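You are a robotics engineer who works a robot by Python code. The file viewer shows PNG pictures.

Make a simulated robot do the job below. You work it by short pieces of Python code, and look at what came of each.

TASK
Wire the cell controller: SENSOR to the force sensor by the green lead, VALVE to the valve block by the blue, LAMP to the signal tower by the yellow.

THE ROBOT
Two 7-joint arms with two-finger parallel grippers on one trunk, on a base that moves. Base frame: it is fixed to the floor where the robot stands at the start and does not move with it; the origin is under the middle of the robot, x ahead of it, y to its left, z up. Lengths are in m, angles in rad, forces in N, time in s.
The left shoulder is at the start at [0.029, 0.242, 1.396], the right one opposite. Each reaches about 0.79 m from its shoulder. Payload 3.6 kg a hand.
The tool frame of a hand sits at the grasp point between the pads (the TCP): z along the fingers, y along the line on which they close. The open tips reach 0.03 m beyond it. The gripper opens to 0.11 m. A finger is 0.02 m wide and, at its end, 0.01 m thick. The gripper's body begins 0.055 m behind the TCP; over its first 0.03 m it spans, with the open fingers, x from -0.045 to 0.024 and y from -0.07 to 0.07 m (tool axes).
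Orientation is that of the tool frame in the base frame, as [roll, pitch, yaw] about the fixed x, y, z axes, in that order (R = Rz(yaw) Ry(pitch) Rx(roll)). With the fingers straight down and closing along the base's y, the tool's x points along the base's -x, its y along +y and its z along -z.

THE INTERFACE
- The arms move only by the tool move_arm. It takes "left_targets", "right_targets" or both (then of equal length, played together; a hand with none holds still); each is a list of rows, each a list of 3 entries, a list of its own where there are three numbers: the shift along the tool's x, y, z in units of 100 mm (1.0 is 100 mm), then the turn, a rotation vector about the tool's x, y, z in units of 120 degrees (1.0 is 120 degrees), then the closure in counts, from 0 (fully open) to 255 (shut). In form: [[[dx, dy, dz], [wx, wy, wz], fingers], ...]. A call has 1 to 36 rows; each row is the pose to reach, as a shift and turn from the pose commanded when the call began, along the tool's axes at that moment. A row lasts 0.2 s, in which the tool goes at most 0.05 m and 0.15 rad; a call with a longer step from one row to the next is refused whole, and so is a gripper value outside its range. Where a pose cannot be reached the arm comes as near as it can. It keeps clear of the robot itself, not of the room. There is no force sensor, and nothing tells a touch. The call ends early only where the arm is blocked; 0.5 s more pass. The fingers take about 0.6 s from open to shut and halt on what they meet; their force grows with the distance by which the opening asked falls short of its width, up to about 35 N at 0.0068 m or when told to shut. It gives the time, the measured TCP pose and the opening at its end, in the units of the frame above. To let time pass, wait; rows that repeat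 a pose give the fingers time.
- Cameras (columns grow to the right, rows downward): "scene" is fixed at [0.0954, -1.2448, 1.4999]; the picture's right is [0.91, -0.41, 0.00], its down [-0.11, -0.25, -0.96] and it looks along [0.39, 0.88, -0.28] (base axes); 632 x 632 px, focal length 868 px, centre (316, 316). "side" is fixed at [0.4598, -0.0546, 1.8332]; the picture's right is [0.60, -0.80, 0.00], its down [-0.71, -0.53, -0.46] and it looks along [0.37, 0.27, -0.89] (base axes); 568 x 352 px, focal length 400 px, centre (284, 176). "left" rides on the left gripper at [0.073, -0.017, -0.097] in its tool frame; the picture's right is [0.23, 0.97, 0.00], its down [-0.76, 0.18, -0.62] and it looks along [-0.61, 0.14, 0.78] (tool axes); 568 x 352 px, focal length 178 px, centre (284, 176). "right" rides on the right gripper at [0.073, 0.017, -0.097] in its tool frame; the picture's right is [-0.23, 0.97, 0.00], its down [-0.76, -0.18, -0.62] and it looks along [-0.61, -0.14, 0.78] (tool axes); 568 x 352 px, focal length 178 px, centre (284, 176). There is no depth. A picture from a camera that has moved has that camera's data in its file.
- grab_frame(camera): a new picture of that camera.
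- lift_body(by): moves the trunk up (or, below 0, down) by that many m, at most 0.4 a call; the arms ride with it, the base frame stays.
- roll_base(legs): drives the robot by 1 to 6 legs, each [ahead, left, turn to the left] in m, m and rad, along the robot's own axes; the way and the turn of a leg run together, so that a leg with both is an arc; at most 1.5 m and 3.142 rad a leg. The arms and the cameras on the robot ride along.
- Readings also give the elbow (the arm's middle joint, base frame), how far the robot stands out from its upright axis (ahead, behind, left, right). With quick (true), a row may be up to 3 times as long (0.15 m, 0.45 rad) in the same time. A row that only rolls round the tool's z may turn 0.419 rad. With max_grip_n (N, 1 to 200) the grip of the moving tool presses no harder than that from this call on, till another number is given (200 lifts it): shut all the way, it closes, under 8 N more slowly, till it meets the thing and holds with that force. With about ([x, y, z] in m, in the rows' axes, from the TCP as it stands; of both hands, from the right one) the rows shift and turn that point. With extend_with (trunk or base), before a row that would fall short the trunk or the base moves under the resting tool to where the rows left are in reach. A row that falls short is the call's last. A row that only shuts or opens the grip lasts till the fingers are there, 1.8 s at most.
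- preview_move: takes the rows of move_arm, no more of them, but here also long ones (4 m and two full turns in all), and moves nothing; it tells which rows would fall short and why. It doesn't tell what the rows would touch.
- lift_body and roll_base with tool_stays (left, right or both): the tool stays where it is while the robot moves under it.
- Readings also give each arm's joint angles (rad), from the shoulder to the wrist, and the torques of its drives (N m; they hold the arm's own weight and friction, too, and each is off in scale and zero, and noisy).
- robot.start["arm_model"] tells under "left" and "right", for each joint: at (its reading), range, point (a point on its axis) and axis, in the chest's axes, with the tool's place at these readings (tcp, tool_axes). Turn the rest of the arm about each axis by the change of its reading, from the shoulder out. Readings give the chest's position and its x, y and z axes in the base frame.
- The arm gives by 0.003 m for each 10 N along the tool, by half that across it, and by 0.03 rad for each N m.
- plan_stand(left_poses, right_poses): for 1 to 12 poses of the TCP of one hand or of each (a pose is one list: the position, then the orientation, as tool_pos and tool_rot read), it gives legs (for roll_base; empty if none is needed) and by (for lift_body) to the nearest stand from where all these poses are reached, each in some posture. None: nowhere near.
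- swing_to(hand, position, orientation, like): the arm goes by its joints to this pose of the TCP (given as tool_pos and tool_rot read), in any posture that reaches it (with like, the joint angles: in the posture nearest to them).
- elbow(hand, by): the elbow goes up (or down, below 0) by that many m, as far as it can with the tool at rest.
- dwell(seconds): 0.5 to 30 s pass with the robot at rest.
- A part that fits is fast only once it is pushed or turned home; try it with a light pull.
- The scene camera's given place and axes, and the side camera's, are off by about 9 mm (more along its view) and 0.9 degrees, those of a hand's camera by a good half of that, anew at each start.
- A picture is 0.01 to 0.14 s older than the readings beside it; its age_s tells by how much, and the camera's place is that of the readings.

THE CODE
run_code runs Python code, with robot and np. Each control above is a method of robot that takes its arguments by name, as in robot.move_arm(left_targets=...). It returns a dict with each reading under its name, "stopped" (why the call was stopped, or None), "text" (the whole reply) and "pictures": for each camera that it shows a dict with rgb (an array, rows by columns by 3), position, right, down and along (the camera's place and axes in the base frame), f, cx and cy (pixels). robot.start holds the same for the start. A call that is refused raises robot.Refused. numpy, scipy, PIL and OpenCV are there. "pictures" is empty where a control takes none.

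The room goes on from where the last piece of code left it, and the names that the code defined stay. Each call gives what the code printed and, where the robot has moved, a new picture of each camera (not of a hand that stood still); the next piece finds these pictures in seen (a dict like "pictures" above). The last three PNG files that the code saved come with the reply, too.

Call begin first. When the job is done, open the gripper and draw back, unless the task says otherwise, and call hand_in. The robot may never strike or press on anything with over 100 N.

Request:
begin()

```text
The code runs in /workdir/runs/start0.
time_s: 0.0
left_tool_pos: [0.4101, 0.3368, 0.9994]
left_tool_rot: [-3.141, -0.003, -3.141]
left_finger_gap: 0.11
left_joint angles: [0.389, -0.168, 0.485, 1.686, 0.651, -2.496, 0.447]
left_joint torques: [13.18, 1.02, -2.29, 3.81, 0.0, 0.05, -0.05]
left_elbow: [0.1644, 0.2033, 1.1149]
right_tool_pos: [0.4129, -0.0227, 1.2103]
right_tool_rot: [-3.141, -0.001, -3.141]
right_finger_gap: 0.1101
right_joint angles: [1.848, 0.253, -1.861, 1.7, -1.817, 1.576, -2.225]
right_joint torques: [15.42, 1.05, 6.6, -2.01, -0.09, 0.2, -0.01]
right_elbow: [0.3309, -0.2938, 1.4672]
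trunk travel left (down, up): [-0.51, 0.254]
robot x, y, heading: [0.0019, -0.0011, 0.0]
stands out: [0.47, 0.27, 0.407, 0.356]
chest position: [0.0088, 0.001, 1.3962]
chest axes: [[0.9997, 0.0, -0.0252], [0.0, 1.0, -0.0001], [0.0252, 0.0001, 0.9997]]
at 0 s; pictures: scene, right, left, side
```

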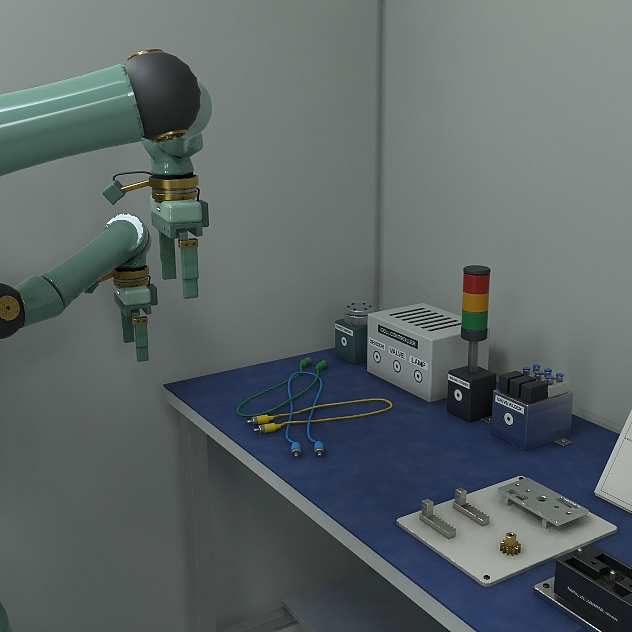

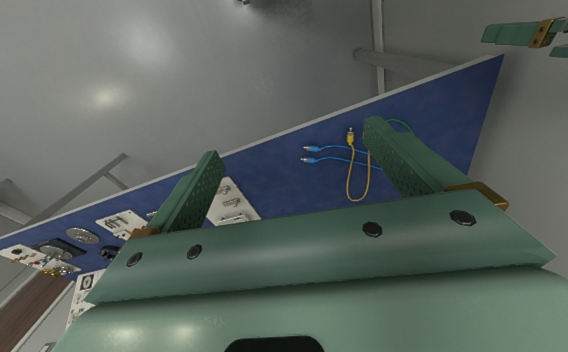

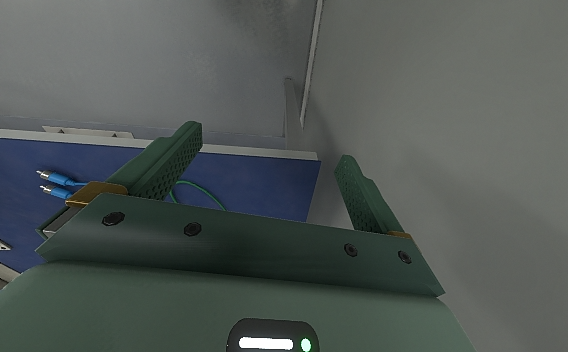

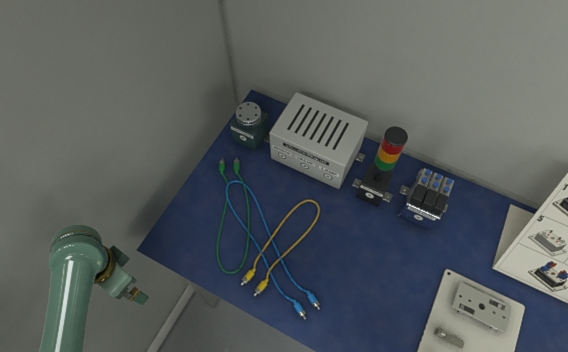

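```python
from PIL import Image
import json
print(robot.start.keys())
print(robot.start['arm_model'])
P=robot.start['pictures']
for k,v in P.items():
    print(k,{a:b for a,b in v.items() if a!='rgb'})
def crop(pic,box,s,name):
    im=Image.fromarray(pic['rgb']).crop(box)
    im=im.resize((int(im.width*s),int(im.height*s)),Image.LANCZOS); im.save(name)
crop(P['scene'],(220,250,600,480),3.5,'a.png')
crop(P['side'],(190,80,470,330),4.5,'b.png')
```

```text
dict_keys(['stopped', 'text', 'time_s', 'left_tool_pos', 'left_tool_rot', 'left_finger_gap', 'left_joint angles', 'left_joint torques', 'left_elbow', 'right_tool_pos', 'right_tool_rot', 'right_finger_gap', 'right_joint angles', 'right_joint torques', 'right_elbow', 'trunk travel left (down, up)', 'robot x, y, heading', 'stands out', 'chest position', 'chest axes', 'pictures', 'arm_model'])
{'left': {'at': [0.38991, -0.1672, 0.48573, 1.68616, 0.65048, -2.49565, 0.4475], 'range': [[-1.15192, 2.96706], [-0.40143, 2.56563], [-2.56563, 2.56563], [0.03491, 2.51327], [-2.86234, 2.86234], [-2.86234, 2.86234], [-3.00197, 3.00197]], 'point': [[0.0194, 0.1736, 0.0003], [0.0194, 0.2416, 0.0003], [0.0545, 0.2261, -0.0851], [0.1612, 0.2032, -0.2765], [0.2485, 0.2438, -0.2682], [0.4049, 0.3371, -0.1961], [0.4062, 0.3371, -0.2511]], 'axis': [[0.0, -1.0, -0.0001], [0.9248, 0.0, 0.3805], [-0.3752, 0.1663, 0.9119], [0.3757, -0.8721, 0.3136], [-0.7986, -0.4763, -0.3678], [-0.3871, -0.7803, 0.4912], [-0.0241, 0.0002, 0.9997]], 'slides': [False, False, False, False, False, False, False], 'tcp': [0.4095, 0.337, -0.3861], 'tool_axes': [[-0.9997, 0.0006, -0.0241], [0.0006, 1.0, -0.0002], [0.0241, -0.0002, -0.9997]]}, 'right': {'at': [1.84795, 0.25395, -1.86035, 1.69978, -1.81671, 1.57673, -2.22495], 'range': [[-1.15192, 2.96706], [-0.40143, 2.56563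], [-2.56563, 2.56563], [0.03491, 2.51327], [-2.86234, 2.86234], [-2.86234, 2.86234], [-3.00197, 3.00197]], 'point': [[0.0194, -0.1738, 0.0002], [0.0194, -0.2418, 0.0002], [0.1065, -0.2653, 0.0251], [0.3189, -0.2931, 0.0769], [0.3642, -0.2091, 0.0616], [0.401, -0.0227, 0.0144], [0.4024, -0.0227, -0.0406]], 'axis': [[0.0, -1.0, -0.0001], [0.2741, 0.0001, -0.9617], [0.9309, -0.2512, 0.2653], [-0.1937, 0.2763, 0.9414], [0.1875, 0.9522, -0.2409], [-0.6742, 0.5271, -0.5173], [0.0253, 0.0001, -0.9997]], 'slides': [False, False, False, False, False, False, False], 'tcp': [0.4058, -0.0226, -0.1755], 'tool_axes': [[-0.9997, 0.0002, -0.0253], [0.0002, 1.0, 0.0001], [0.0253, 0.0001, -0.9997]]}}
scene {'position': array([ 0.0954, -1.2448,  1.4999]), 'right': array([ 0.9127, -0.4085,  0.    ]), 'down': array([-0.1137, -0.2541, -0.9605]), 'along': array([ 0.3924,  0.8767, -0.2784]), 'f': 868.2, 'cx': 316.0, 'cy': 316.0, 'age_s': 0.122}
right {'position': array([ 0.3393, -0.0049,  1.3061]), 'right': array([ 2.281e-01,  9.736e-01, -3.000e-04]), 'down': array([ 0.7621, -0.1785,  0.6224]), 'along': array([ 0.606 , -0.1422, -0.7827]), 'f': 177.5, 'cx': 284.0, 'cy': 176.0, 'age_s': 0.122}
left {'position': array([0.3377, 0.3204, 1.096 ]), 'right': array([-0.2265,  0.974 ,  0.001 ]), 'down': array([0.7629, 0.1767, 0.6219]), 'along': array([ 0.6056,  0.1417, -0.7831]), 'f': 177.5, 'cx': 284.0, 'cy': 176.0, 'age_s': 0.108}
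side {'position': array([ 0.4598, -0.0546,  1.8332]), 'right': array([ 0.5964, -0.8027,  0.    ]), 'down': array([-0.7138, -0.5303, -0.4574]), 'along': array([ 0.3671,  0.2728, -0.8893]), 'f': 399.6, 'cx': 284.0, 'cy': 176.0, 'age_s': 0.106}
at 0 s; pictures: a.png, b.png
```

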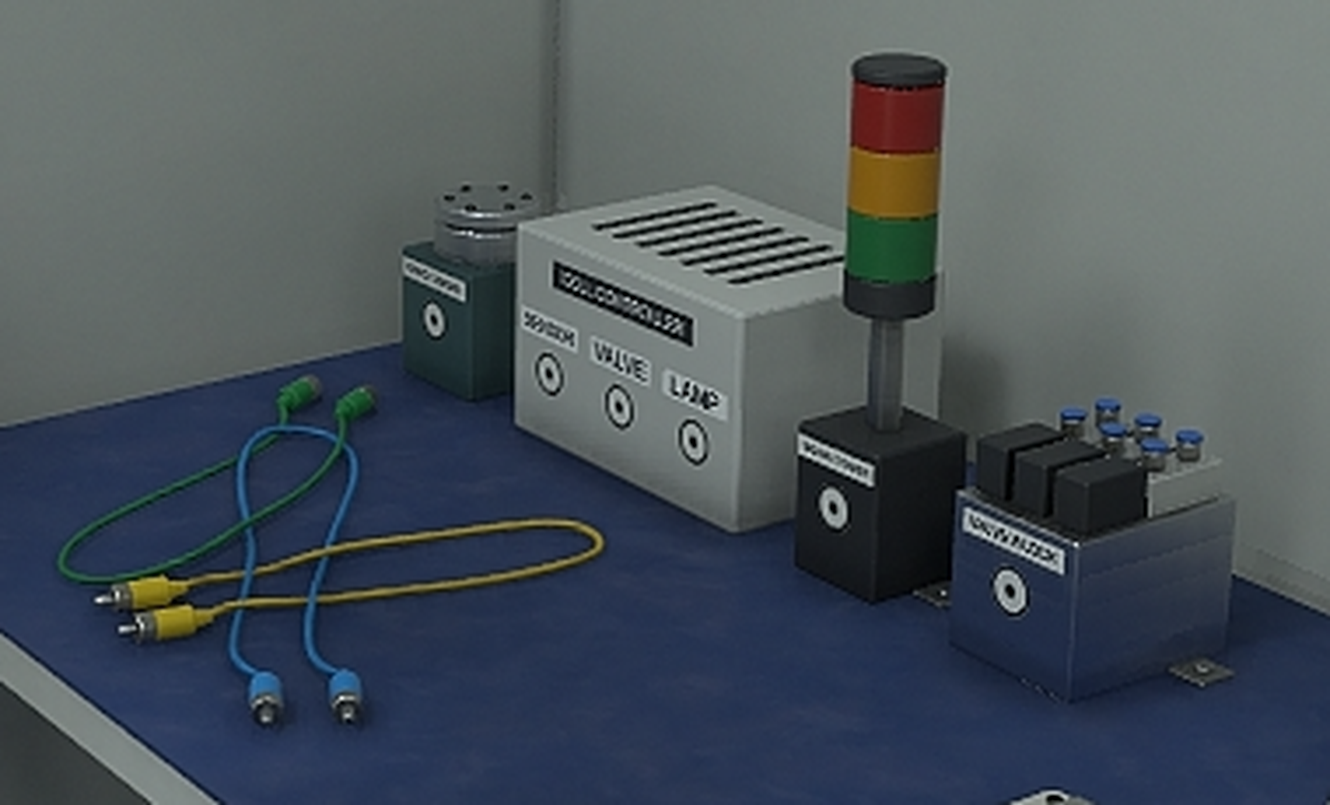

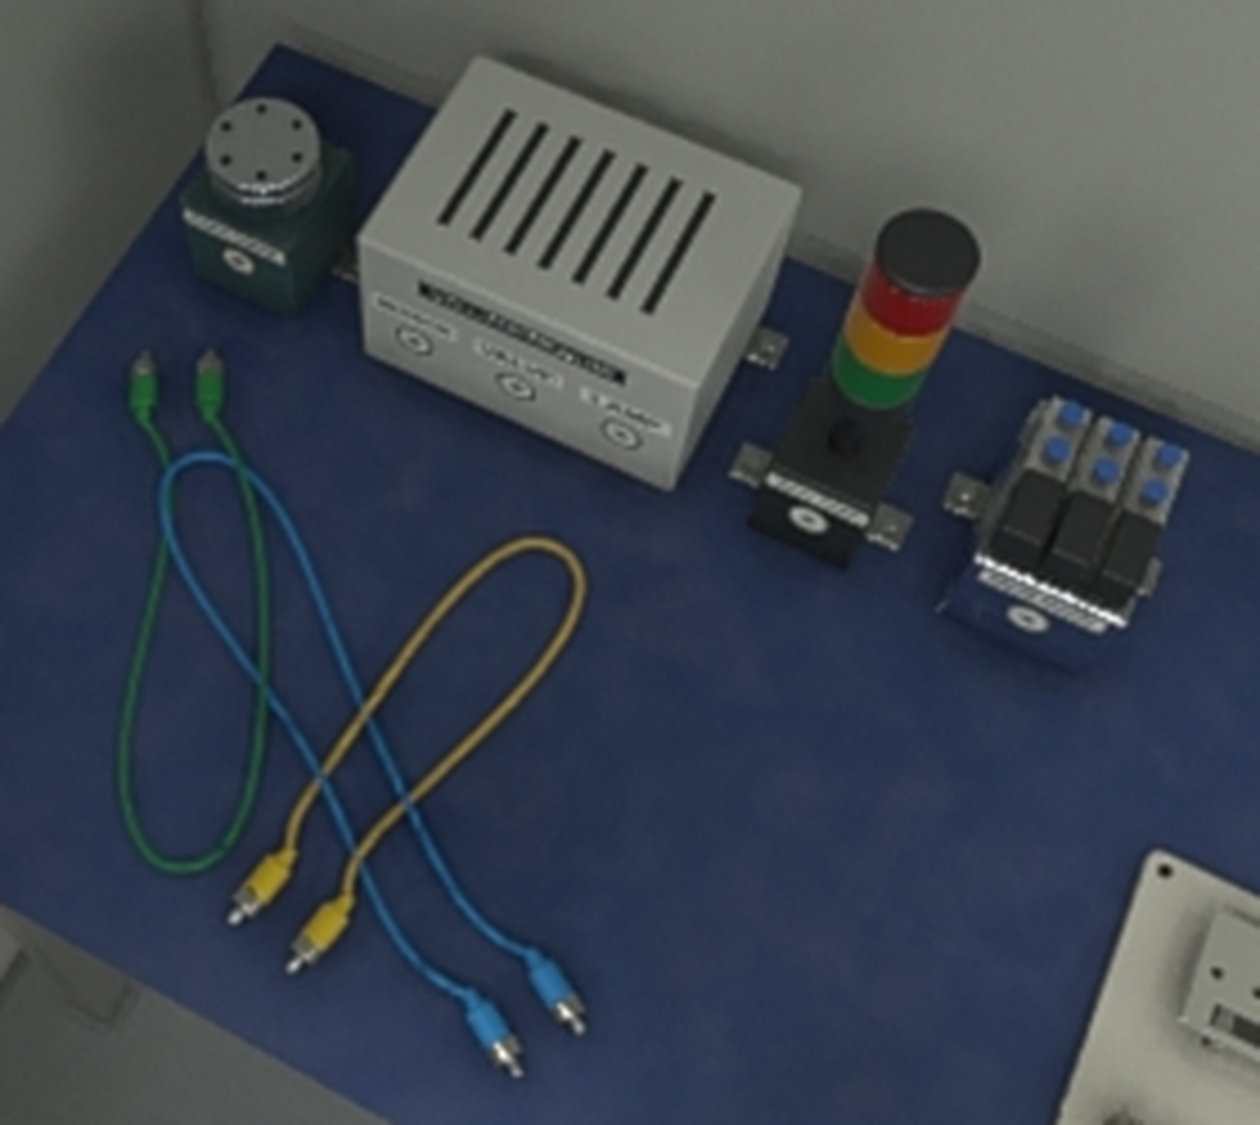

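```python
from scipy.spatial.transform import Rotation as Ro
np.set_printoptions(precision=4,suppress=True,linewidth=150)
def ray(p,u,v):
    d=np.array(p['along'])+np.array(p['right'])*(u-p['cx'])/p['f']+np.array(p['down'])*(v-p['cy'])/p['f']
    return np.array(p['position']),d/np.linalg.norm(d)
def tri(obs):
    A=np.zeros((3,3));b=np.zeros(3);rs=[]
    for p,u,v in obs:
        o,d=ray(p,u,v);M=np.eye(3)-np.outer(d,d);A+=M;b+=M@o;rs.append((o,M))
    x=np.linalg.solve(A,b)
    return x,[round(float(np.linalg.norm(M@(x-o))),4) for o,M in rs]
def proj(p,x):
    d=np.array(x)-p['position'];z=d@p['along']
    return np.array([p['cx']+p['f']*(d@p['right'])/z,p['cy']+p['f']*(d@p['down'])/z])
def onz(p,u,v,z):
    o,d=ray(p,u,v);return o+d*(z-o[2])/d[2]
A=lambda u,v:(P['scene'],220+u/3.5,250+v/3.5)
B=lambda u,v:(P['side'],190+u/4.5,80+v/4.5)
pts={'fs':((434,320),(238,261)),'SENSOR':((549,374),(415,341)),'VALVE':((619,407),(516,386)),'LAMP':((693,442),(620,435)),'tower':((833,508),(808,519)),'vb':((1010,591),(1027,618)),
'y1tip':((97,600),(232,920)),'y2tip':((120,631),(291,969)),'b1tip':((268,718),(518,1073)),'b2tip':((349,716),(582,1030)),'g1':((298,393),(144,388)),'g2':((356,402),(209,388)),
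'ctl_br':((736,531),(670,490)),'ctl_tr':((742,317),(697,383)),'ctl_tl':((517,224),(358,236)),'ctl_bl':((516,427),(367,354)),'ctl_back':((711,185),(480,57))}
for k,(a,b) in pts.items(): print(k,*tri([A(*a),B(*b)]))
print('corner',tri([(P['scene'],163,385),(P['side'],137,249)]))
crop(P['scene'],(225,345,405,470),7,'a.png')
crop(P['side'],(205,150,335,325),7,'b.png')
```

```text
fs [0.8774 0.3823 0.9161] [0.0124, 0.0124]
SENSOR [0.8966 0.2639 0.9144] [0.0117, 0.0117]
VALVE [0.908  0.1989 0.9128] [0.0114, 0.0114]
LAMP [0.9179 0.1323 0.9119] [0.0114, 0.0114]
tower [0.9367 0.0179 0.9103] [0.0105, 0.0105]
vb [ 0.9574 -0.1097  0.9086] [0.0099, 0.0099]
y1tip [0.572  0.1451 0.8754] [0.0086, 0.0086]
y2tip [0.5705 0.1049 0.8743] [0.0081, 0.0081]
b1tip [ 0.5992 -0.0196  0.8736] [0.0084, 0.0084]
b2tip [ 0.6356 -0.0338  0.8735] [0.008, 0.008]
g1 [0.788  0.3876 0.88  ] [0.0115, 0.0115]
g2 [0.812  0.3557 0.8805] [0.0122, 0.0122]
ctl_br [0.9254 0.0965 0.8705] [0.0117, 0.0117]
ctl_tr [0.928  0.1003 0.993 ] [0.0102, 0.0102]
ctl_tl [0.893  0.3005 0.9976] [0.0114, 0.0114]
ctl_bl [0.892  0.2971 0.8709] [0.0122, 0.0122]
ctl_back [1.0358 0.3185 0.9995] [0.013, 0.013]
corner (array([0.4842, 0.4097, 0.8695]), [0.0076, 0.0076])
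at 0 s; pictures: a.png, b.png
```

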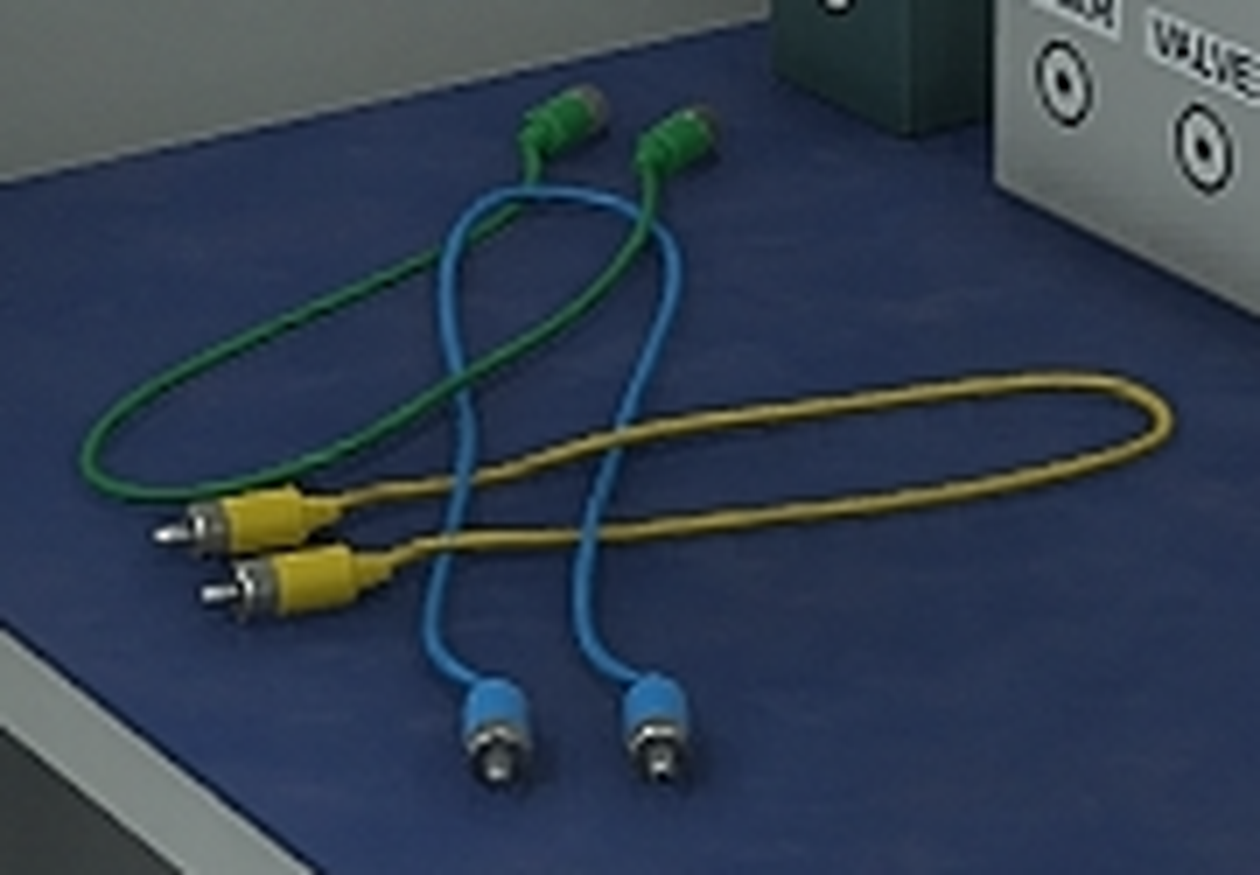

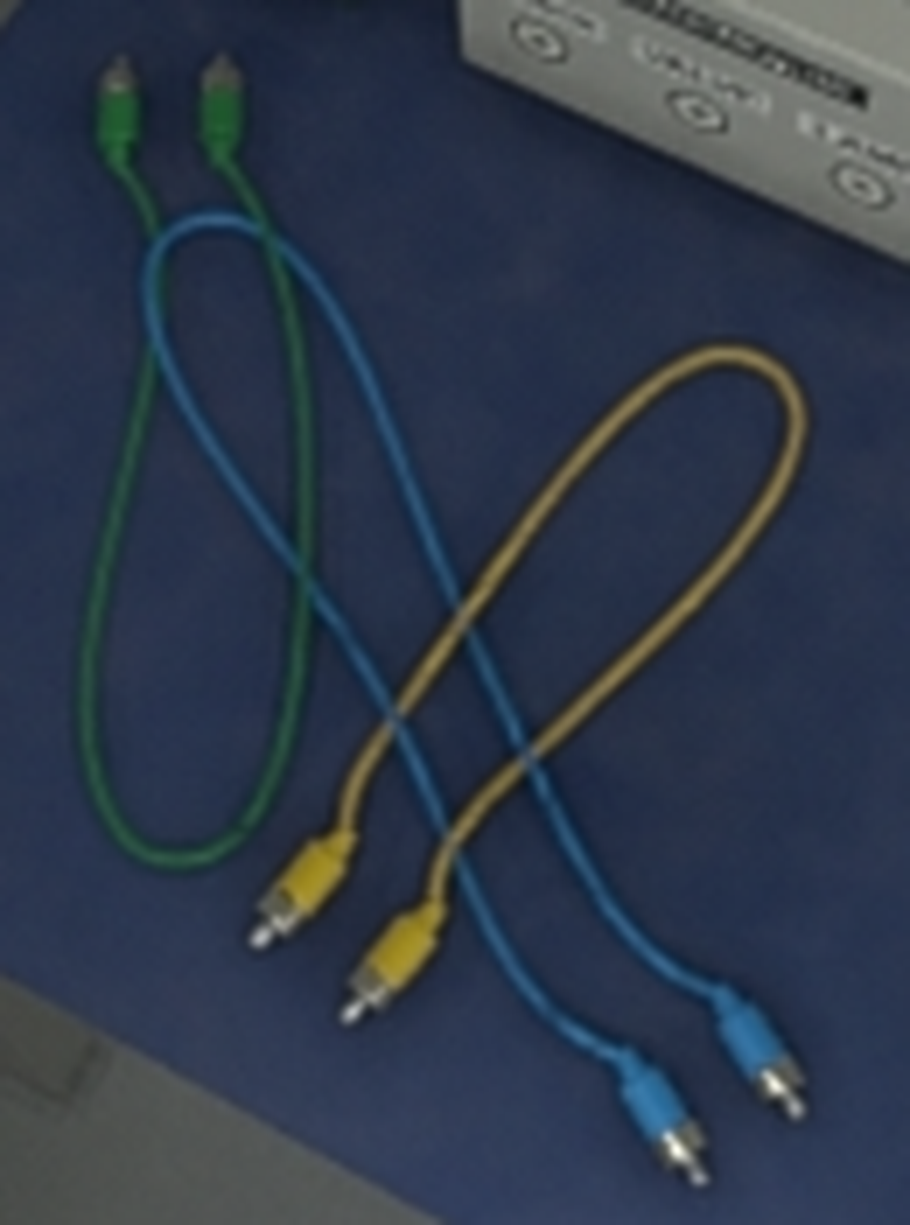

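```python
S,D=P['scene'],P['side']
for uv in [(137,249),(252,90),(315,351),(230,300)]: print('side table',uv,onz(D,*uv,0.868))
for uv in [(163,385),(335,349),(475,630),(620,434)]: print('scene table',uv,onz(S,*uv,0.868))
# room corner: vertical line
o1,d1=ray(S,380,200); 
for uv in [(222,20),(229,60),(236,100)]:
    o2,d2=ray(D,*uv)
    t=np.linalg.solve(np.array([d1[:2],-d2[:2]]).T,(o2-o1)[:2]); print('room corner',o2+t[1]*d2)
L=P['left']
for uv in [(303,125),(312,60),(322,2)]: print('left wall foot',onz(L,*uv,0.0))
for uv in [(320,161),(308,220),(100,143)]: print('table L',onz(L,*uv,0.868))
Rr=P['right']
for uv in [(382,90),(378,40),(375,2)]: print('left wall foot R',onz(Rr,*uv,0.0))
for uv in [(504,55),(470,175),(220,160)]: print('table R',onz(Rr,*uv,0.868))
crop(P['right'],(0,0,568,352),2.2,'a.png');crop(P['left'],(0,0,568,352),2.2,'b.png');crop(P['side'],(0,0,568,352),2.2,'c.png')
```

```text
side table (137, 249) [0.477  0.4129 0.868 ]
side table (252, 90) [1.037  0.4961 0.868 ]
side table (315, 351) [ 0.5491 -0.0738  0.868 ]
side table (230, 300) [0.5206 0.1482 0.868 ]
scene table (163, 385) [0.4918 0.4092 0.868 ]
scene table (335, 349) [0.9142 0.4771 0.868 ]
scene table (475, 630) [ 0.6189 -0.5279  0.868 ]
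scene table (620, 434) [ 1.1717 -0.1645  0.868 ]
room corner [1.1352 0.6832 0.9656]
room corner [1.1343 0.6815 0.7966]
room corner [1.1331 0.6794 0.5805]
left wall foot [0.7504 0.5429 0.    ]
left wall foot [0.4034 0.4861 0.    ]
left wall foot [0.1876 0.4597 0.    ]
table L [0.4728 0.4089 0.868 ]
table L [0.6148 0.4354 0.868 ]
table L [0.5147 0.0921 0.868 ]
left wall foot R [0.7761 0.5754 0.    ]
left wall foot R [ 0.4874  0.524  -0.    ]
left wall foot R [0.3167 0.4938 0.    ]
table R [0.4733 0.4255 0.868 ]
table R [0.8076 0.4847 0.868 ]
table R [ 0.577  -0.2541  0.868 ]
at 0 s; pictures: a.png, b.png, c.png
```

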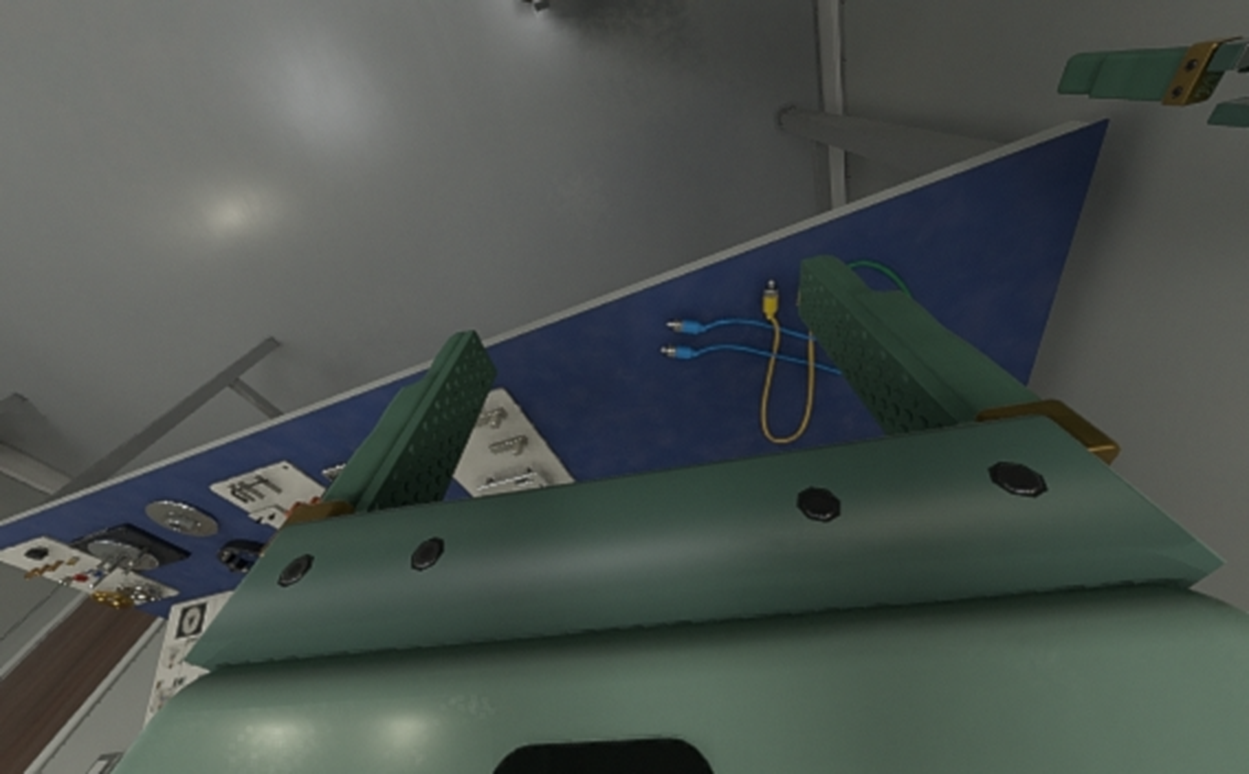

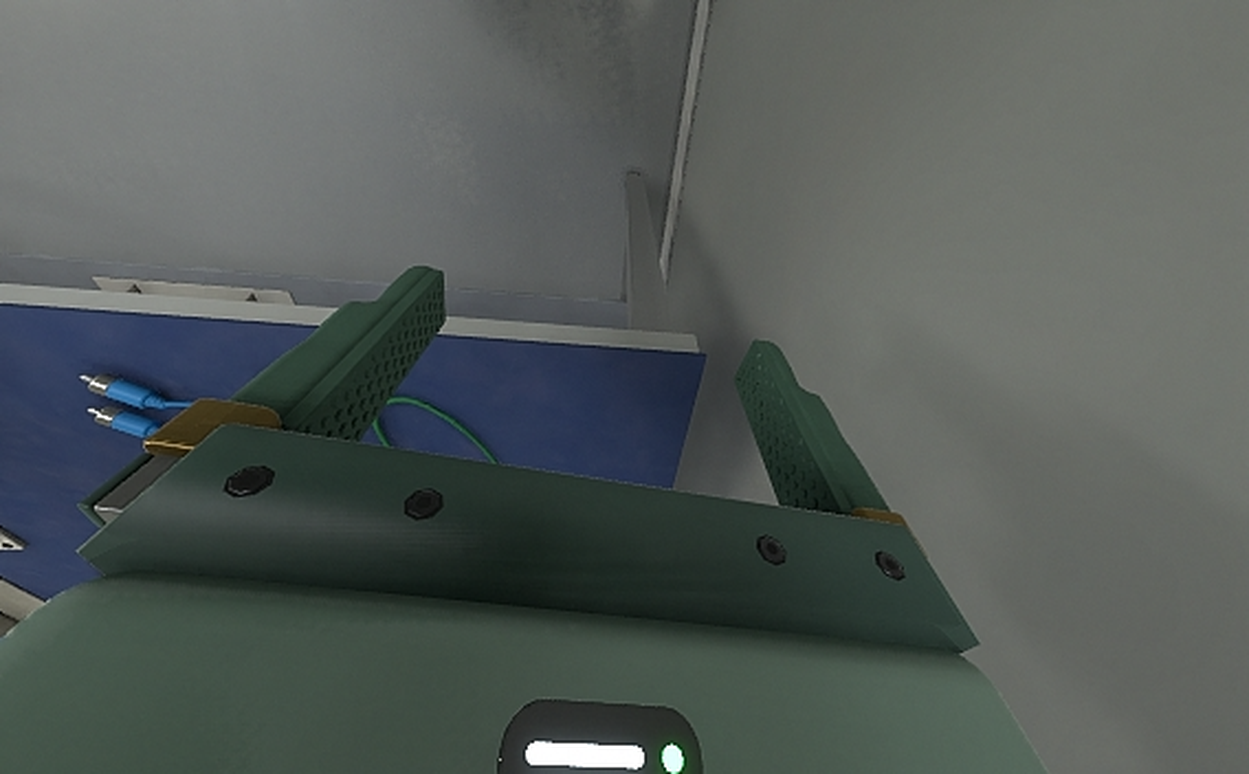

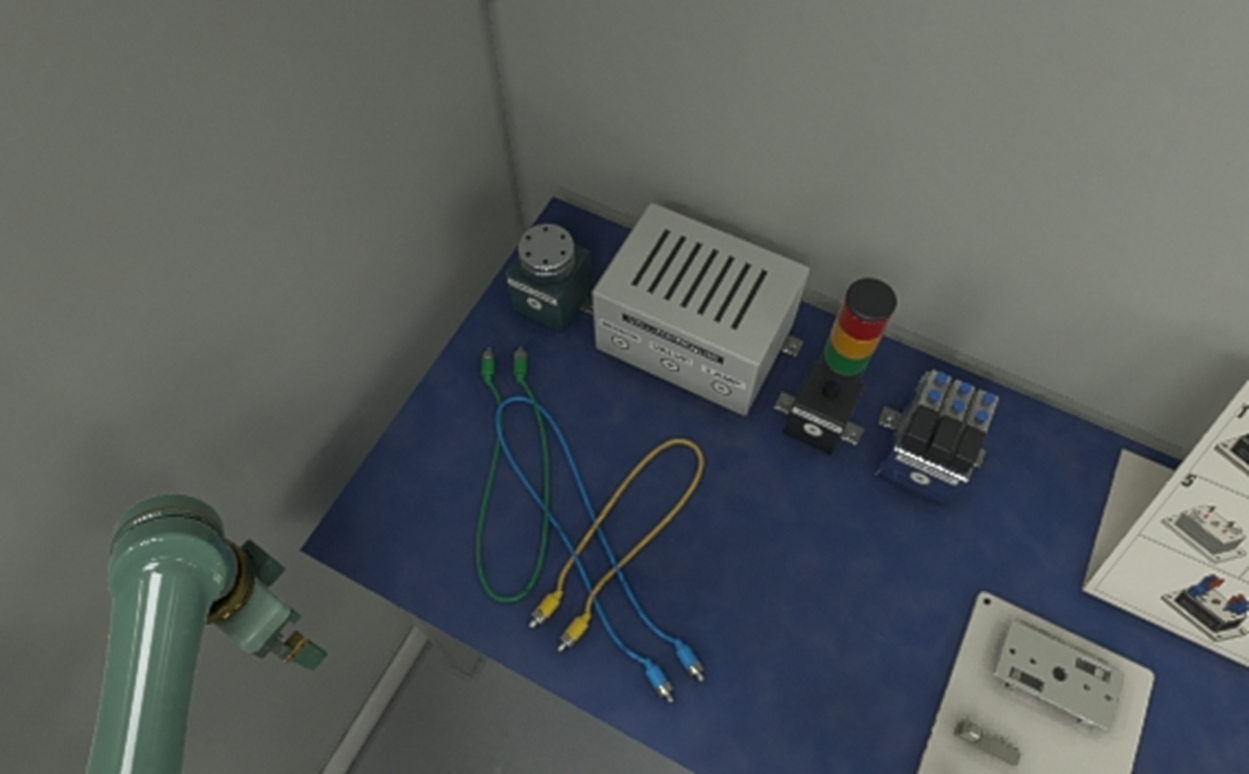

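```python
PSI=0.166
RT=Ro.from_euler('z',PSI).as_matrix()
def W(a,l,z): return RT@np.array([a,l,z])
def T(p): return RT.T@np.array(p)
st=dict(robot.start); grip={'left':0,'right':0}
def upd(r):
    global st
    for k,v in r.items():
        if k!='pictures': st[k]=v
    if r.get('stopped'): print('STOPPED:',r['stopped'])
    return r
def pose(h): return np.array(st[h+'_tool_pos']),Ro.from_euler('xyz',st[h+'_tool_rot']).as_matrix()
R0=np.diag([-1.,1,-1])
def ori(yaw=0,tilt=0,roll=0):
    # degrees; yaw in table frame; tilt>0: fingers point forward
    return RT@Ro.from_euler('z',yaw,degrees=True).as_matrix()@Ro.from_euler('x',roll,degrees=True).as_matrix()@Ro.from_euler('y',-tilt,degrees=True).as_matrix()@R0
def mkrows(h,wps,g=None,v=0.03,w=0.12,base=None):
    p0,Q0=base if base is not None else pose(h)
    g=grip[h] if g is None else g
    rows=[];pp,QQ=p0,Q0
    for p,Q in wps:
        p=np.array(p);Q=QQ if Q is None else Q
        rv=Ro.from_matrix(QQ.T@Q).as_rotvec()
        n=int(max(1,np.ceil(np.linalg.norm(p-pp)/v),np.ceil(np.linalg.norm(rv)/w)))
        for i in range(1,n+1):
            pi=pp+(p-pp)*i/n;Qi=QQ@Ro.from_rotvec(rv*i/n).as_matrix()
            rows.append([(Q0.T@(pi-p0)*10).tolist(),(Ro.from_matrix(Q0.T@Qi).as_rotvec()/np.radians(120)).tolist(),int(g)])
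        pp,QQ=p,Q
    return rows
def show(h):
    p,Q=pose(h);Qt=RT.T@Q
    e=Ro.from_matrix(Qt@R0).as_euler('yxz',degrees=True)
    print(h,'T',T(p),'yaw %.1f tilt %.1f roll %.1f'%(e[2],-e[0],e[1]),'gap',st[h+'_finger_gap'],'elb',T(st[h+'_elbow']).round(3),'q',st[h+'_joint angles'],'t',st['time_s'])
def go(h,wps,g=None,v=0.03,w=0.12,quiet=False,**kw):
    rows=mkrows(h,wps,g,v,w)
    assert len(rows)<=36,len(rows)
    r=upd(robot.move_arm(**{h+'_targets':rows},**kw))
    if g is not None: grip[h]=g
    if not quiet: show(h)
    err=np.linalg.norm(pose(h)[0]-np.array(wps[-1][0]))
    if err>0.004: print('ERR',err,r['text'][:600])
    return r
def prev(h,wps):
    rows=mkrows(h,wps,None,0.06,0.25)
    r=robot.preview_move(**{h+'_targets':rows}); print(r['text']); return r
r=go('left',[([0.41,0.25,1.10],None)])
print(r['text'])
r=upd(robot.roll_base(legs=[[0,-0.07,0],[0,0,PSI]]))
print(r['text'])
```

```text
STOPPED: stopped in row 1 (left hand): the arm was blocked; the commanded pose is now the measured one
left T [0.4578 0.2516 0.9953] yaw -9.8 tilt -0.4 roll -0.6 gap 0.11 elb [0.191 0.357 1.138] q [0.297, 0.497, -0.222, 1.677, 1.41, -2.302, 1.094] t 3.2
ERR 0.128095823507248 time_s: 3.2
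left_tool_pos: [0.4099, 0.3238, 0.9953]
left_tool_rot: [-3.131, -0.007, 3.136]
left_finger_gap: 0.11
left_joint angles: [0.297, 0.497, -0.222, 1.677, 1.41, -2.302, 1.094]
left_joint torques: [12.61, 5.8, 4.53, 3.24, -0.09, 0.05, -0.06]
left_elbow: [0.1297, 0.3841, 1.1377]
right_tool_pos: [0.4091, -0.024, 1.2095]
right_tool_rot: [3.14, -0.001, -3.141]
right_finger_gap: 0.1101
right_joint angles: [1.847, 0.253, -1.861, 1.7, -1.819, 1.574, -2.222]
right_joint torques: [15.27, 0.96, 6.8, -1.59, -0.08, 0.05, 0.0]
right_elbow: [0.3307, -0.2904, 1.465]
left joints allow a turn about the t
time_s: 3.2
left_tool_pos: [0.4099, 0.3238, 0.9953]
left_tool_rot: [-3.131, -0.007, 3.136]
left_finger_gap: 0.11
left_joint angles: [0.297, 0.497, -0.222, 1.677, 1.41, -2.302, 1.094]
left_joint torques: [12.61, 5.8, 4.53, 3.24, -0.09, 0.05, -0.06]
left_elbow: [0.1297, 0.3841, 1.1377]
right_tool_pos: [0.4091, -0.024, 1.2095]
right_tool_rot: [3.14, -0.001, -3.141]
right_finger_gap: 0.1101
right_joint angles: [1.847, 0.253, -1.861, 1.7, -1.819, 1.574, -2.222]
right_joint torques: [15.27, 0.96, 6.8, -1.59, -0.08, 0.05, 0.0]
right_elbow: [0.3307, -0.2904, 1.465]
left joints allow a turn about the tool's z of: [4.014, -2.443]
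trunk travel left (down, up): [-0.51, 0.253]
robot x, y, heading: [0.0019, -0.0008, 0.0]
stands out: [0.47, 0.27, 0.453, 0.358]
chest position: [0.0097, -0.0031, 1.3969]
chest axes: [[0.9997, 0.0, -0.0249], [0.0001, 1.0, 0.0019], [0.0249, -0.0019, 0.9997]]
stopped in row 1 (left hand): the arm was blocked; the commanded pose is now the measured one
time_s: 5.3
left_tool_pos: [0.3515, 0.3175, 0.9939]
left_tool_rot: [-3.128, -0.007, -2.983]
left_finger_gap: 0.11
left_joint angles: [0.295, 0.497, -0.223, 1.677, 1.408, -2.299, 1.093]
left_joint torques: [12.52, 5.33, 4.58, 3.42, 0.07, 0.08, -0.06]
left_elbow: [0.0676, 0.3288, 1.1349]
right_tool_pos: [0.4083, -0.0232, 1.2096]
right_tool_rot: [-3.142, 0.0, -2.978]
right_finger_gap: 0.1101
right_joint angles: [1.845, 0.251, -1.861, 1.698, -1.819, 1.574, -2.222]
right_joint torques: [15.15, 1.37, 6.56, -1.92, -0.11, 0.2, 0.0]
right_elbow: [0.372, -0.3059, 1.4656]
trunk travel left (down, up): [-0.51, 0.253]
robot x, y, heading: [-0.001, -0.0699, 0.168]
stands out: [0.47, 0.286, 0.456, 0.354]
chest position: [0.0081, -0.0699, 1.3972]
chest axes: [[0.9861, 0.164, -0.0249], [-0.1641, 0.9864, -0.0006], [0.0245, 0.0047, 0.9997]]
at 5 s; pictures: scene, right, left, side
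```

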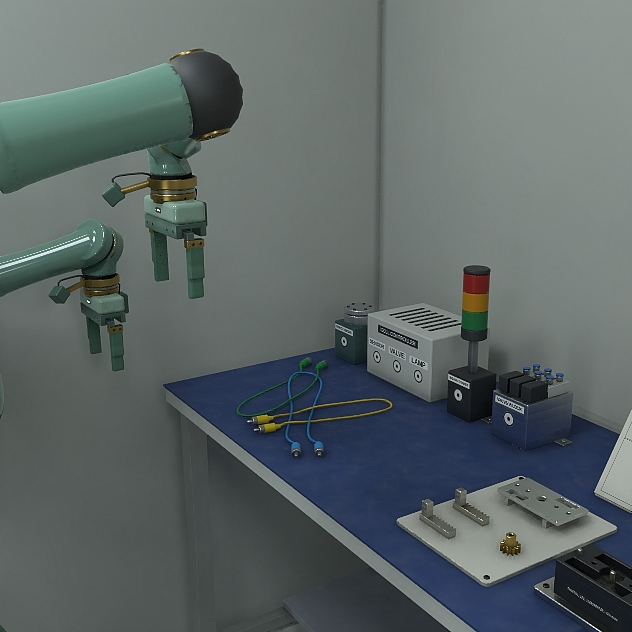

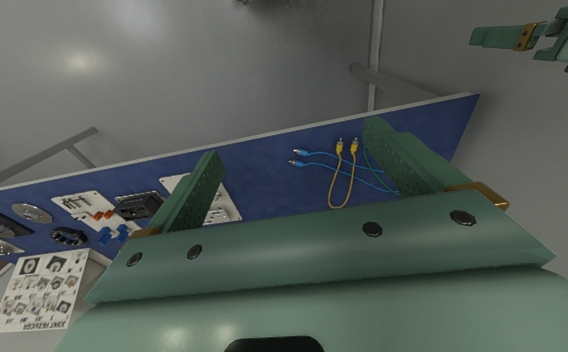

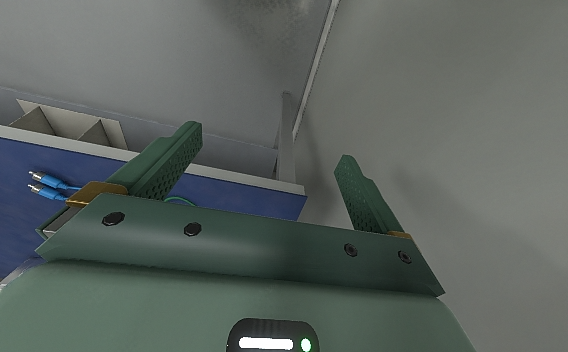

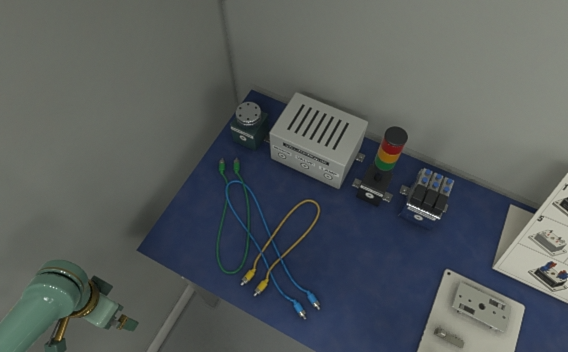

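```python
class Halt(Exception): pass
def upd(r,halt=True):
    for k,v in r.items():
        if k!='pictures': st[k]=v
    if r.get('stopped'):
        print('STOPPED:',r['stopped'])
        if halt: print(r['text']); raise Halt()
    return r
r=upd(robot.roll_base(legs=[[0,-0.18,0]]))
show('left');show('right');print(st['robot x, y, heading'],st['stands out'])
r=go('left',[(W(0.42,0.06,1.08),ori(0,0))])
print(r['text'])
```

```text
left T [0.3989 0.0719 0.9951] yaw -0.7 tilt -0.3 roll -0.8 gap 0.11 elb [0.122 0.136 1.14 ] q [0.295, 0.497, -0.222, 1.677, 1.408, -2.299, 1.093] t 7.3
right T [ 0.3985 -0.2745  1.2076] yaw -0.4 tilt 0.1 roll -0.0 gap 0.1101 elb [ 0.317 -0.541  1.464] q [1.845, 0.251, -1.861, 1.698, -1.819, 1.574, -2.222] t 7.3
[0.031, -0.2487, 0.156] [0.47, 0.287, 0.454, 0.356]
left T [0.423  0.0606 1.0795] yaw -0.2 tilt -0.2 roll 0.0 gap 0.11 elb [0.17  0.174 1.191] q [0.545, 0.667, -0.44, 1.752, 1.808, -2.485, 1.464] t 8.3
time_s: 8.3
left_tool_pos: [0.4072, 0.1297, 1.0795]
left_tool_rot: [3.141, -0.004, -2.979]
left_finger_gap: 0.11
left_joint angles: [0.545, 0.667, -0.44, 1.752, 1.808, -2.485, 1.464]
left_joint torques: [13.66, 5.24, 6.54, 2.47, 0.03, 0.12, -0.07]
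left_elbow: [0.1386, 0.2, 1.1908]
right_tool_pos: [0.4381, -0.2035, 1.2097]
right_tool_rot: [-3.141, 0.0, -2.982]
right_finger_gap: 0.1101
right_joint angles: [1.845, 0.25, -1.862, 1.698, -1.819, 1.574, -2.222]
right_joint torques: [15.5, 1.6, 6.66, -1.87, -0.06, 0.18, -0.03]
right_elbow: [0.3995, -0.481, 1.4666]
left joints allow a turn about the tool's z of: [4.538, -1.571]
trunk travel left (down, up): [-0.511, 0.253]
robot x, y, heading: [0.0309, -0.2484, 0.157]
stands out: [0.482, 0.287, 0.502, 0.355]
chest position: [0.0397, -0.2469, 1.3963]
chest axes: [[0.9869, 0.1592, -0.025], [-0.1592, 0.9872, 0.0003], [0.0248, 0.0037, 0.9997]]
at 8 s; pictures: scene, right, left, side
```

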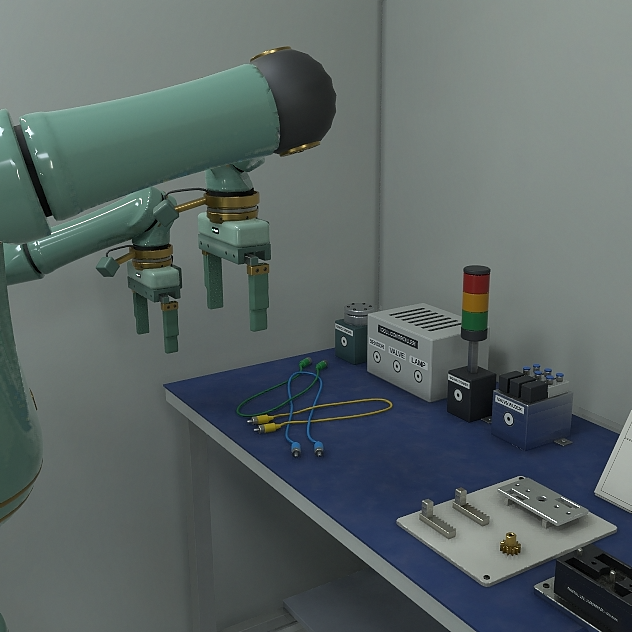

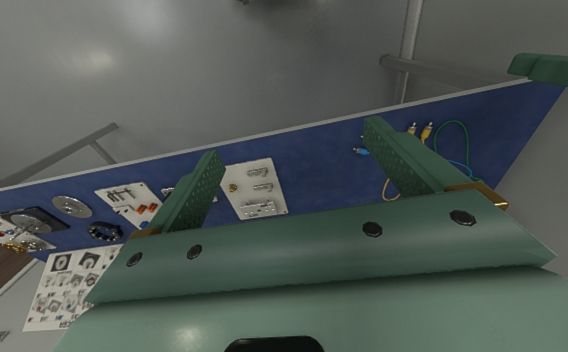

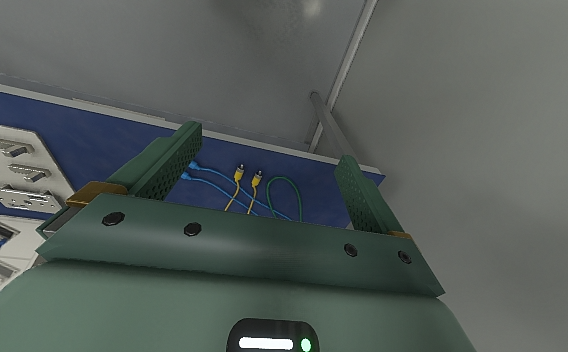

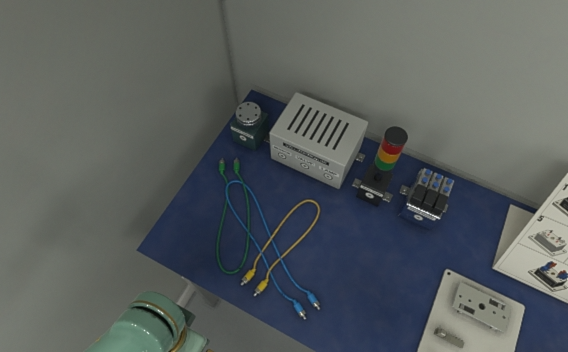

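```python
def P6(p,Q): return list(map(float,p))+list(map(float,Ro.from_matrix(Q).as_euler('xyz')))
poses=[P6(W(0.89,l,0.93),ori(0,30)) for l in (0.232,0.046,-0.266)]+[P6(W(0.83,0.25,0.90),ori(30,30)),P6(W(0.6,0.03,0.90),ori(0,0)),P6(W(0.6,-0.12,0.90),ori(-90,30))]
r=robot.plan_stand(left_poses=poses);print(r['text'])
r=robot.plan_stand(left_poses=poses[:2]+poses[3:5]);print(r['text'])
```

```text
legs: [[0.375, 0.0, 0.0], [0.0, 0.0, -0.262]]
by: -0.1
legs: [[0.3, 0.075, 0.0]]
by: -0.2
at 8 s; pictures: scene, side
```

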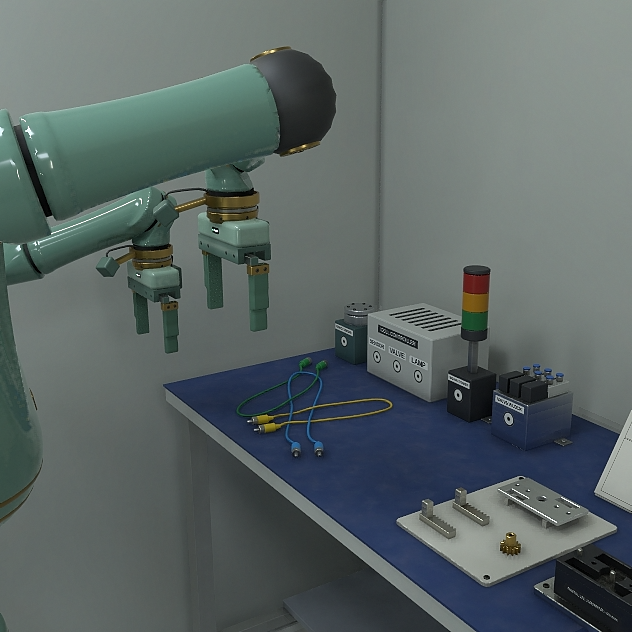

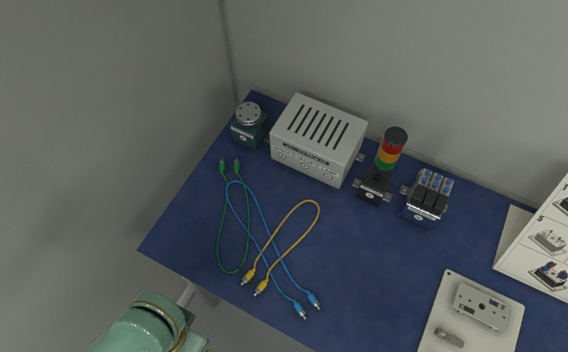

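```python
from scipy.optimize import least_squares
AM=robot.start['arm_model']
def fk(h,q,chest=None):
    m=AM[h];Rm=np.eye(3);t=np.zeros(3);pts=[]
    for i in range(7):
        a=np.array(m['axis'][i]);p=np.array(m['point'][i]);pts.append(Rm@p+t)
        Ri=Ro.from_rotvec(a/np.linalg.norm(a)*(q[i]-m['at'][i])).as_matrix()
        t=Rm@(p-Ri@p)+t;Rm=Rm@Ri
    cp,cR=chest if chest is not None else (np.array(st['chest position']),np.array(st['chest axes']).T)
    return cp+cR@(Rm@np.array(m['tcp'])+t),cR@Rm@np.array(m['tool_axes']).T,[cp+cR@p for p in pts]
for h in('left','right'):
    p,Q,pts=fk(h,st[h+'_joint angles']);print(p,pose(h)[0],Ro.from_matrix(Q.T@pose(h)[1]).as_rotvec(),pts[3],st[h+'_elbow'])
def ik(h,p,Q,q0=None,chest=None):
    q0=np.array(st[h+'_joint angles'] if q0 is None else q0);rg=np.array(AM[h]['range'])
    def f(q):
        a,b,_=fk(h,q,chest);return np.r_[(a-p)*10,Ro.from_matrix(b.T@Q).as_rotvec(),0.003*(q-q0)]
    s=least_squares(f,np.clip(q0,rg[:,0]+0.031,rg[:,1]-0.031),bounds=(rg[:,0]+0.03,rg[:,1]-0.03))
    return s.x,np.linalg.norm(s.fun[:3])/10,np.linalg.norm(s.fun[3:6])
def chestat(a,l,z,hd=0): return W(a,l,z),RT@Ro.from_euler('z',hd).as_matrix()@Ro.from_euler('y',0.025).as_matrix()
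for ch in [(0.25,-0.25,1.25,0),(0.3,-0.25,1.25,0),(0.28,-0.22,1.2,-0.2)]:
    print(ch)
    for ps in poses:
        q,e1,e2=ik('left',np.array(ps[:3]),Ro.from_euler('xyz',ps[3:]).as_matrix(),chest=chestat(*ch));print(q.round(2),round(e1,4),round(e2,3),T(fk('left',q,chestat(*ch))[2][3]).round(2))
def onl(p,u,v,l):
    o,d=ray(p,u,v);o,d=T(o),T(d);return o+d*(l-o[1])/d[1]
for uv in [(42,450),(25,340),(20,505)]: print(onl(seen['scene'],*uv,-0.25))
print(T(onz(seen['right'],245,2,0.0)),T(onz(seen['right'],245,2,0.05)))
```

```text
[0.4069 0.1309 1.0796] [0.4072 0.1297 1.0795] [0.002  0.001  0.0009] [0.1379 0.1994 1.19  ] [0.1386, 0.2, 1.1908]
[ 0.4392 -0.2042  1.209 ] [ 0.4381 -0.2035  1.2097] [0.0002 0.001  0.0008] [ 0.4032 -0.4839  1.4642] [0.3995, -0.481, 1.4666]
(0.25, -0.25, 1.25, 0)
[ 1.12  0.54 -0.63  0.44  1.27 -1.13 -0.01] 0.0 0.0 [0.53 0.14 1.15]
[ 0.93  0.43 -0.67  1.03  1.01 -1.38  0.69] 0.0 0.0 [0.51 0.11 1.09]
[ 1.26 -0.35 -1.17  0.2   0.96 -1.07  0.97] 0.0009 0.013 [ 0.54 -0.14  1.17]
[ 0.79  0.7  -0.57  1.    0.95 -1.31  0.96] 0.0 0.0 [0.46 0.18 1.09]
[ 0.31  0.7  -0.44  2.02  1.71 -2.41  1.57] 0.0 0.0 [0.36 0.18 1.02]
[ 0.2   0.3  -0.29  1.98  1.66 -2.23 -0.19] 0.0 0.0 [0.35 0.08 0.96]
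(0.3, -0.25, 1.25, 0)
[ 0.79  0.7  -0.41  1.    1.21 -1.33  0.27] 0.0 0.0 [0.51 0.18 1.09]
[ 0.75  0.52 -0.59  1.36  1.02 -1.53  0.84] 0.0 0.0 [0.52 0.13 1.06]
[ 1.03 -0.1  -1.03  0.93  0.82 -1.54  1.33] 0.0 0.0 [ 0.59 -0.06  1.1 ]
[ 0.56  0.8  -0.42  1.31  0.97 -1.42  1.07] 0.0 0.0 [0.46 0.21 1.07]
[ 0.16  0.78 -0.41  2.2   1.7  -2.38  1.63] 0.0 0.0 [0.38 0.2  1.03]
[ 0.06  0.35 -0.29  2.15  1.64 -2.21 -0.14] 0.0 0.0 [0.36 0.09 0.95]
(0.28, -0.22, 1.2, -0.2)
[ 0.51  0.9  -0.1   1.32  1.29 -1.55  0.52] 0.0 0.0 [0.51 0.23 1.04]
[ 0.63  0.69 -0.39  1.59  1.13 -1.77  1.05] 0.0 0.0 [0.55 0.17 1.01]
[ 1.03  0.07 -0.89  1.13  0.92 -1.8   1.5 ] 0.0 0.0 [ 0.62 -0.04  1.05]
[ 0.24  0.94 -0.04  1.58  1.09 -1.65  1.26] 0.0 0.0 [0.46 0.25 1.03]
[ 0.09  1.03 -0.3   2.39  1.88 -2.29  1.89] 0.0 0.0 [0.44 0.26 1.03]
[ 0.02  0.28 -0.1   2.34  1.85 -2.53  0.23] 0.0 0.0 [0.39 0.09 0.9 ]
[ 0.148  -0.25    1.0484]
[ 0.1406 -0.25    1.1904]
[ 0.1155 -0.25    0.9837]
[ 0.1465 -0.4255  0.    ] [ 0.1534 -0.419   0.05  ]
at 8 s; pictures: none, as the robot has not moved
```

```python
r=go('right',[(W(0.36,-0.45,1.36),ori(0,0))])
r=upd(robot.roll_base(legs=[[0.28,0,0]]))
show('left');show('right');print(T(st['robot x, y, heading']),st['stands out'])
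```

```text
right T [ 0.3592 -0.4524  1.3611] yaw -0.3 tilt 0.1 roll 0.3 gap 0.1101 elb [ 0.206 -0.698  1.537] q [2.264, 0.801, -1.878, 1.977, -1.695, 1.908, -2.651] t 10.2
left T [0.7009 0.0544 1.0795] yaw -0.7 tilt -0.2 roll -0.3 gap 0.11 elb [0.449 0.168 1.192] q [0.543, 0.665, -0.438, 1.752, 1.808, -2.484, 1.463] t 14.0
right T [ 0.6344 -0.458   1.3602] yaw -0.5 tilt -0.0 roll 0.1 gap 0.1101 elb [ 0.479 -0.7    1.536] q [2.262, 0.798, -1.88, 1.976, -1.696, 1.908, -2.658] t 14.0
[ 0.2654 -0.2509  0.148 ] [0.481, 0.3, 0.502, 0.515]
at 14 s; pictures: scene, right, left, side
```

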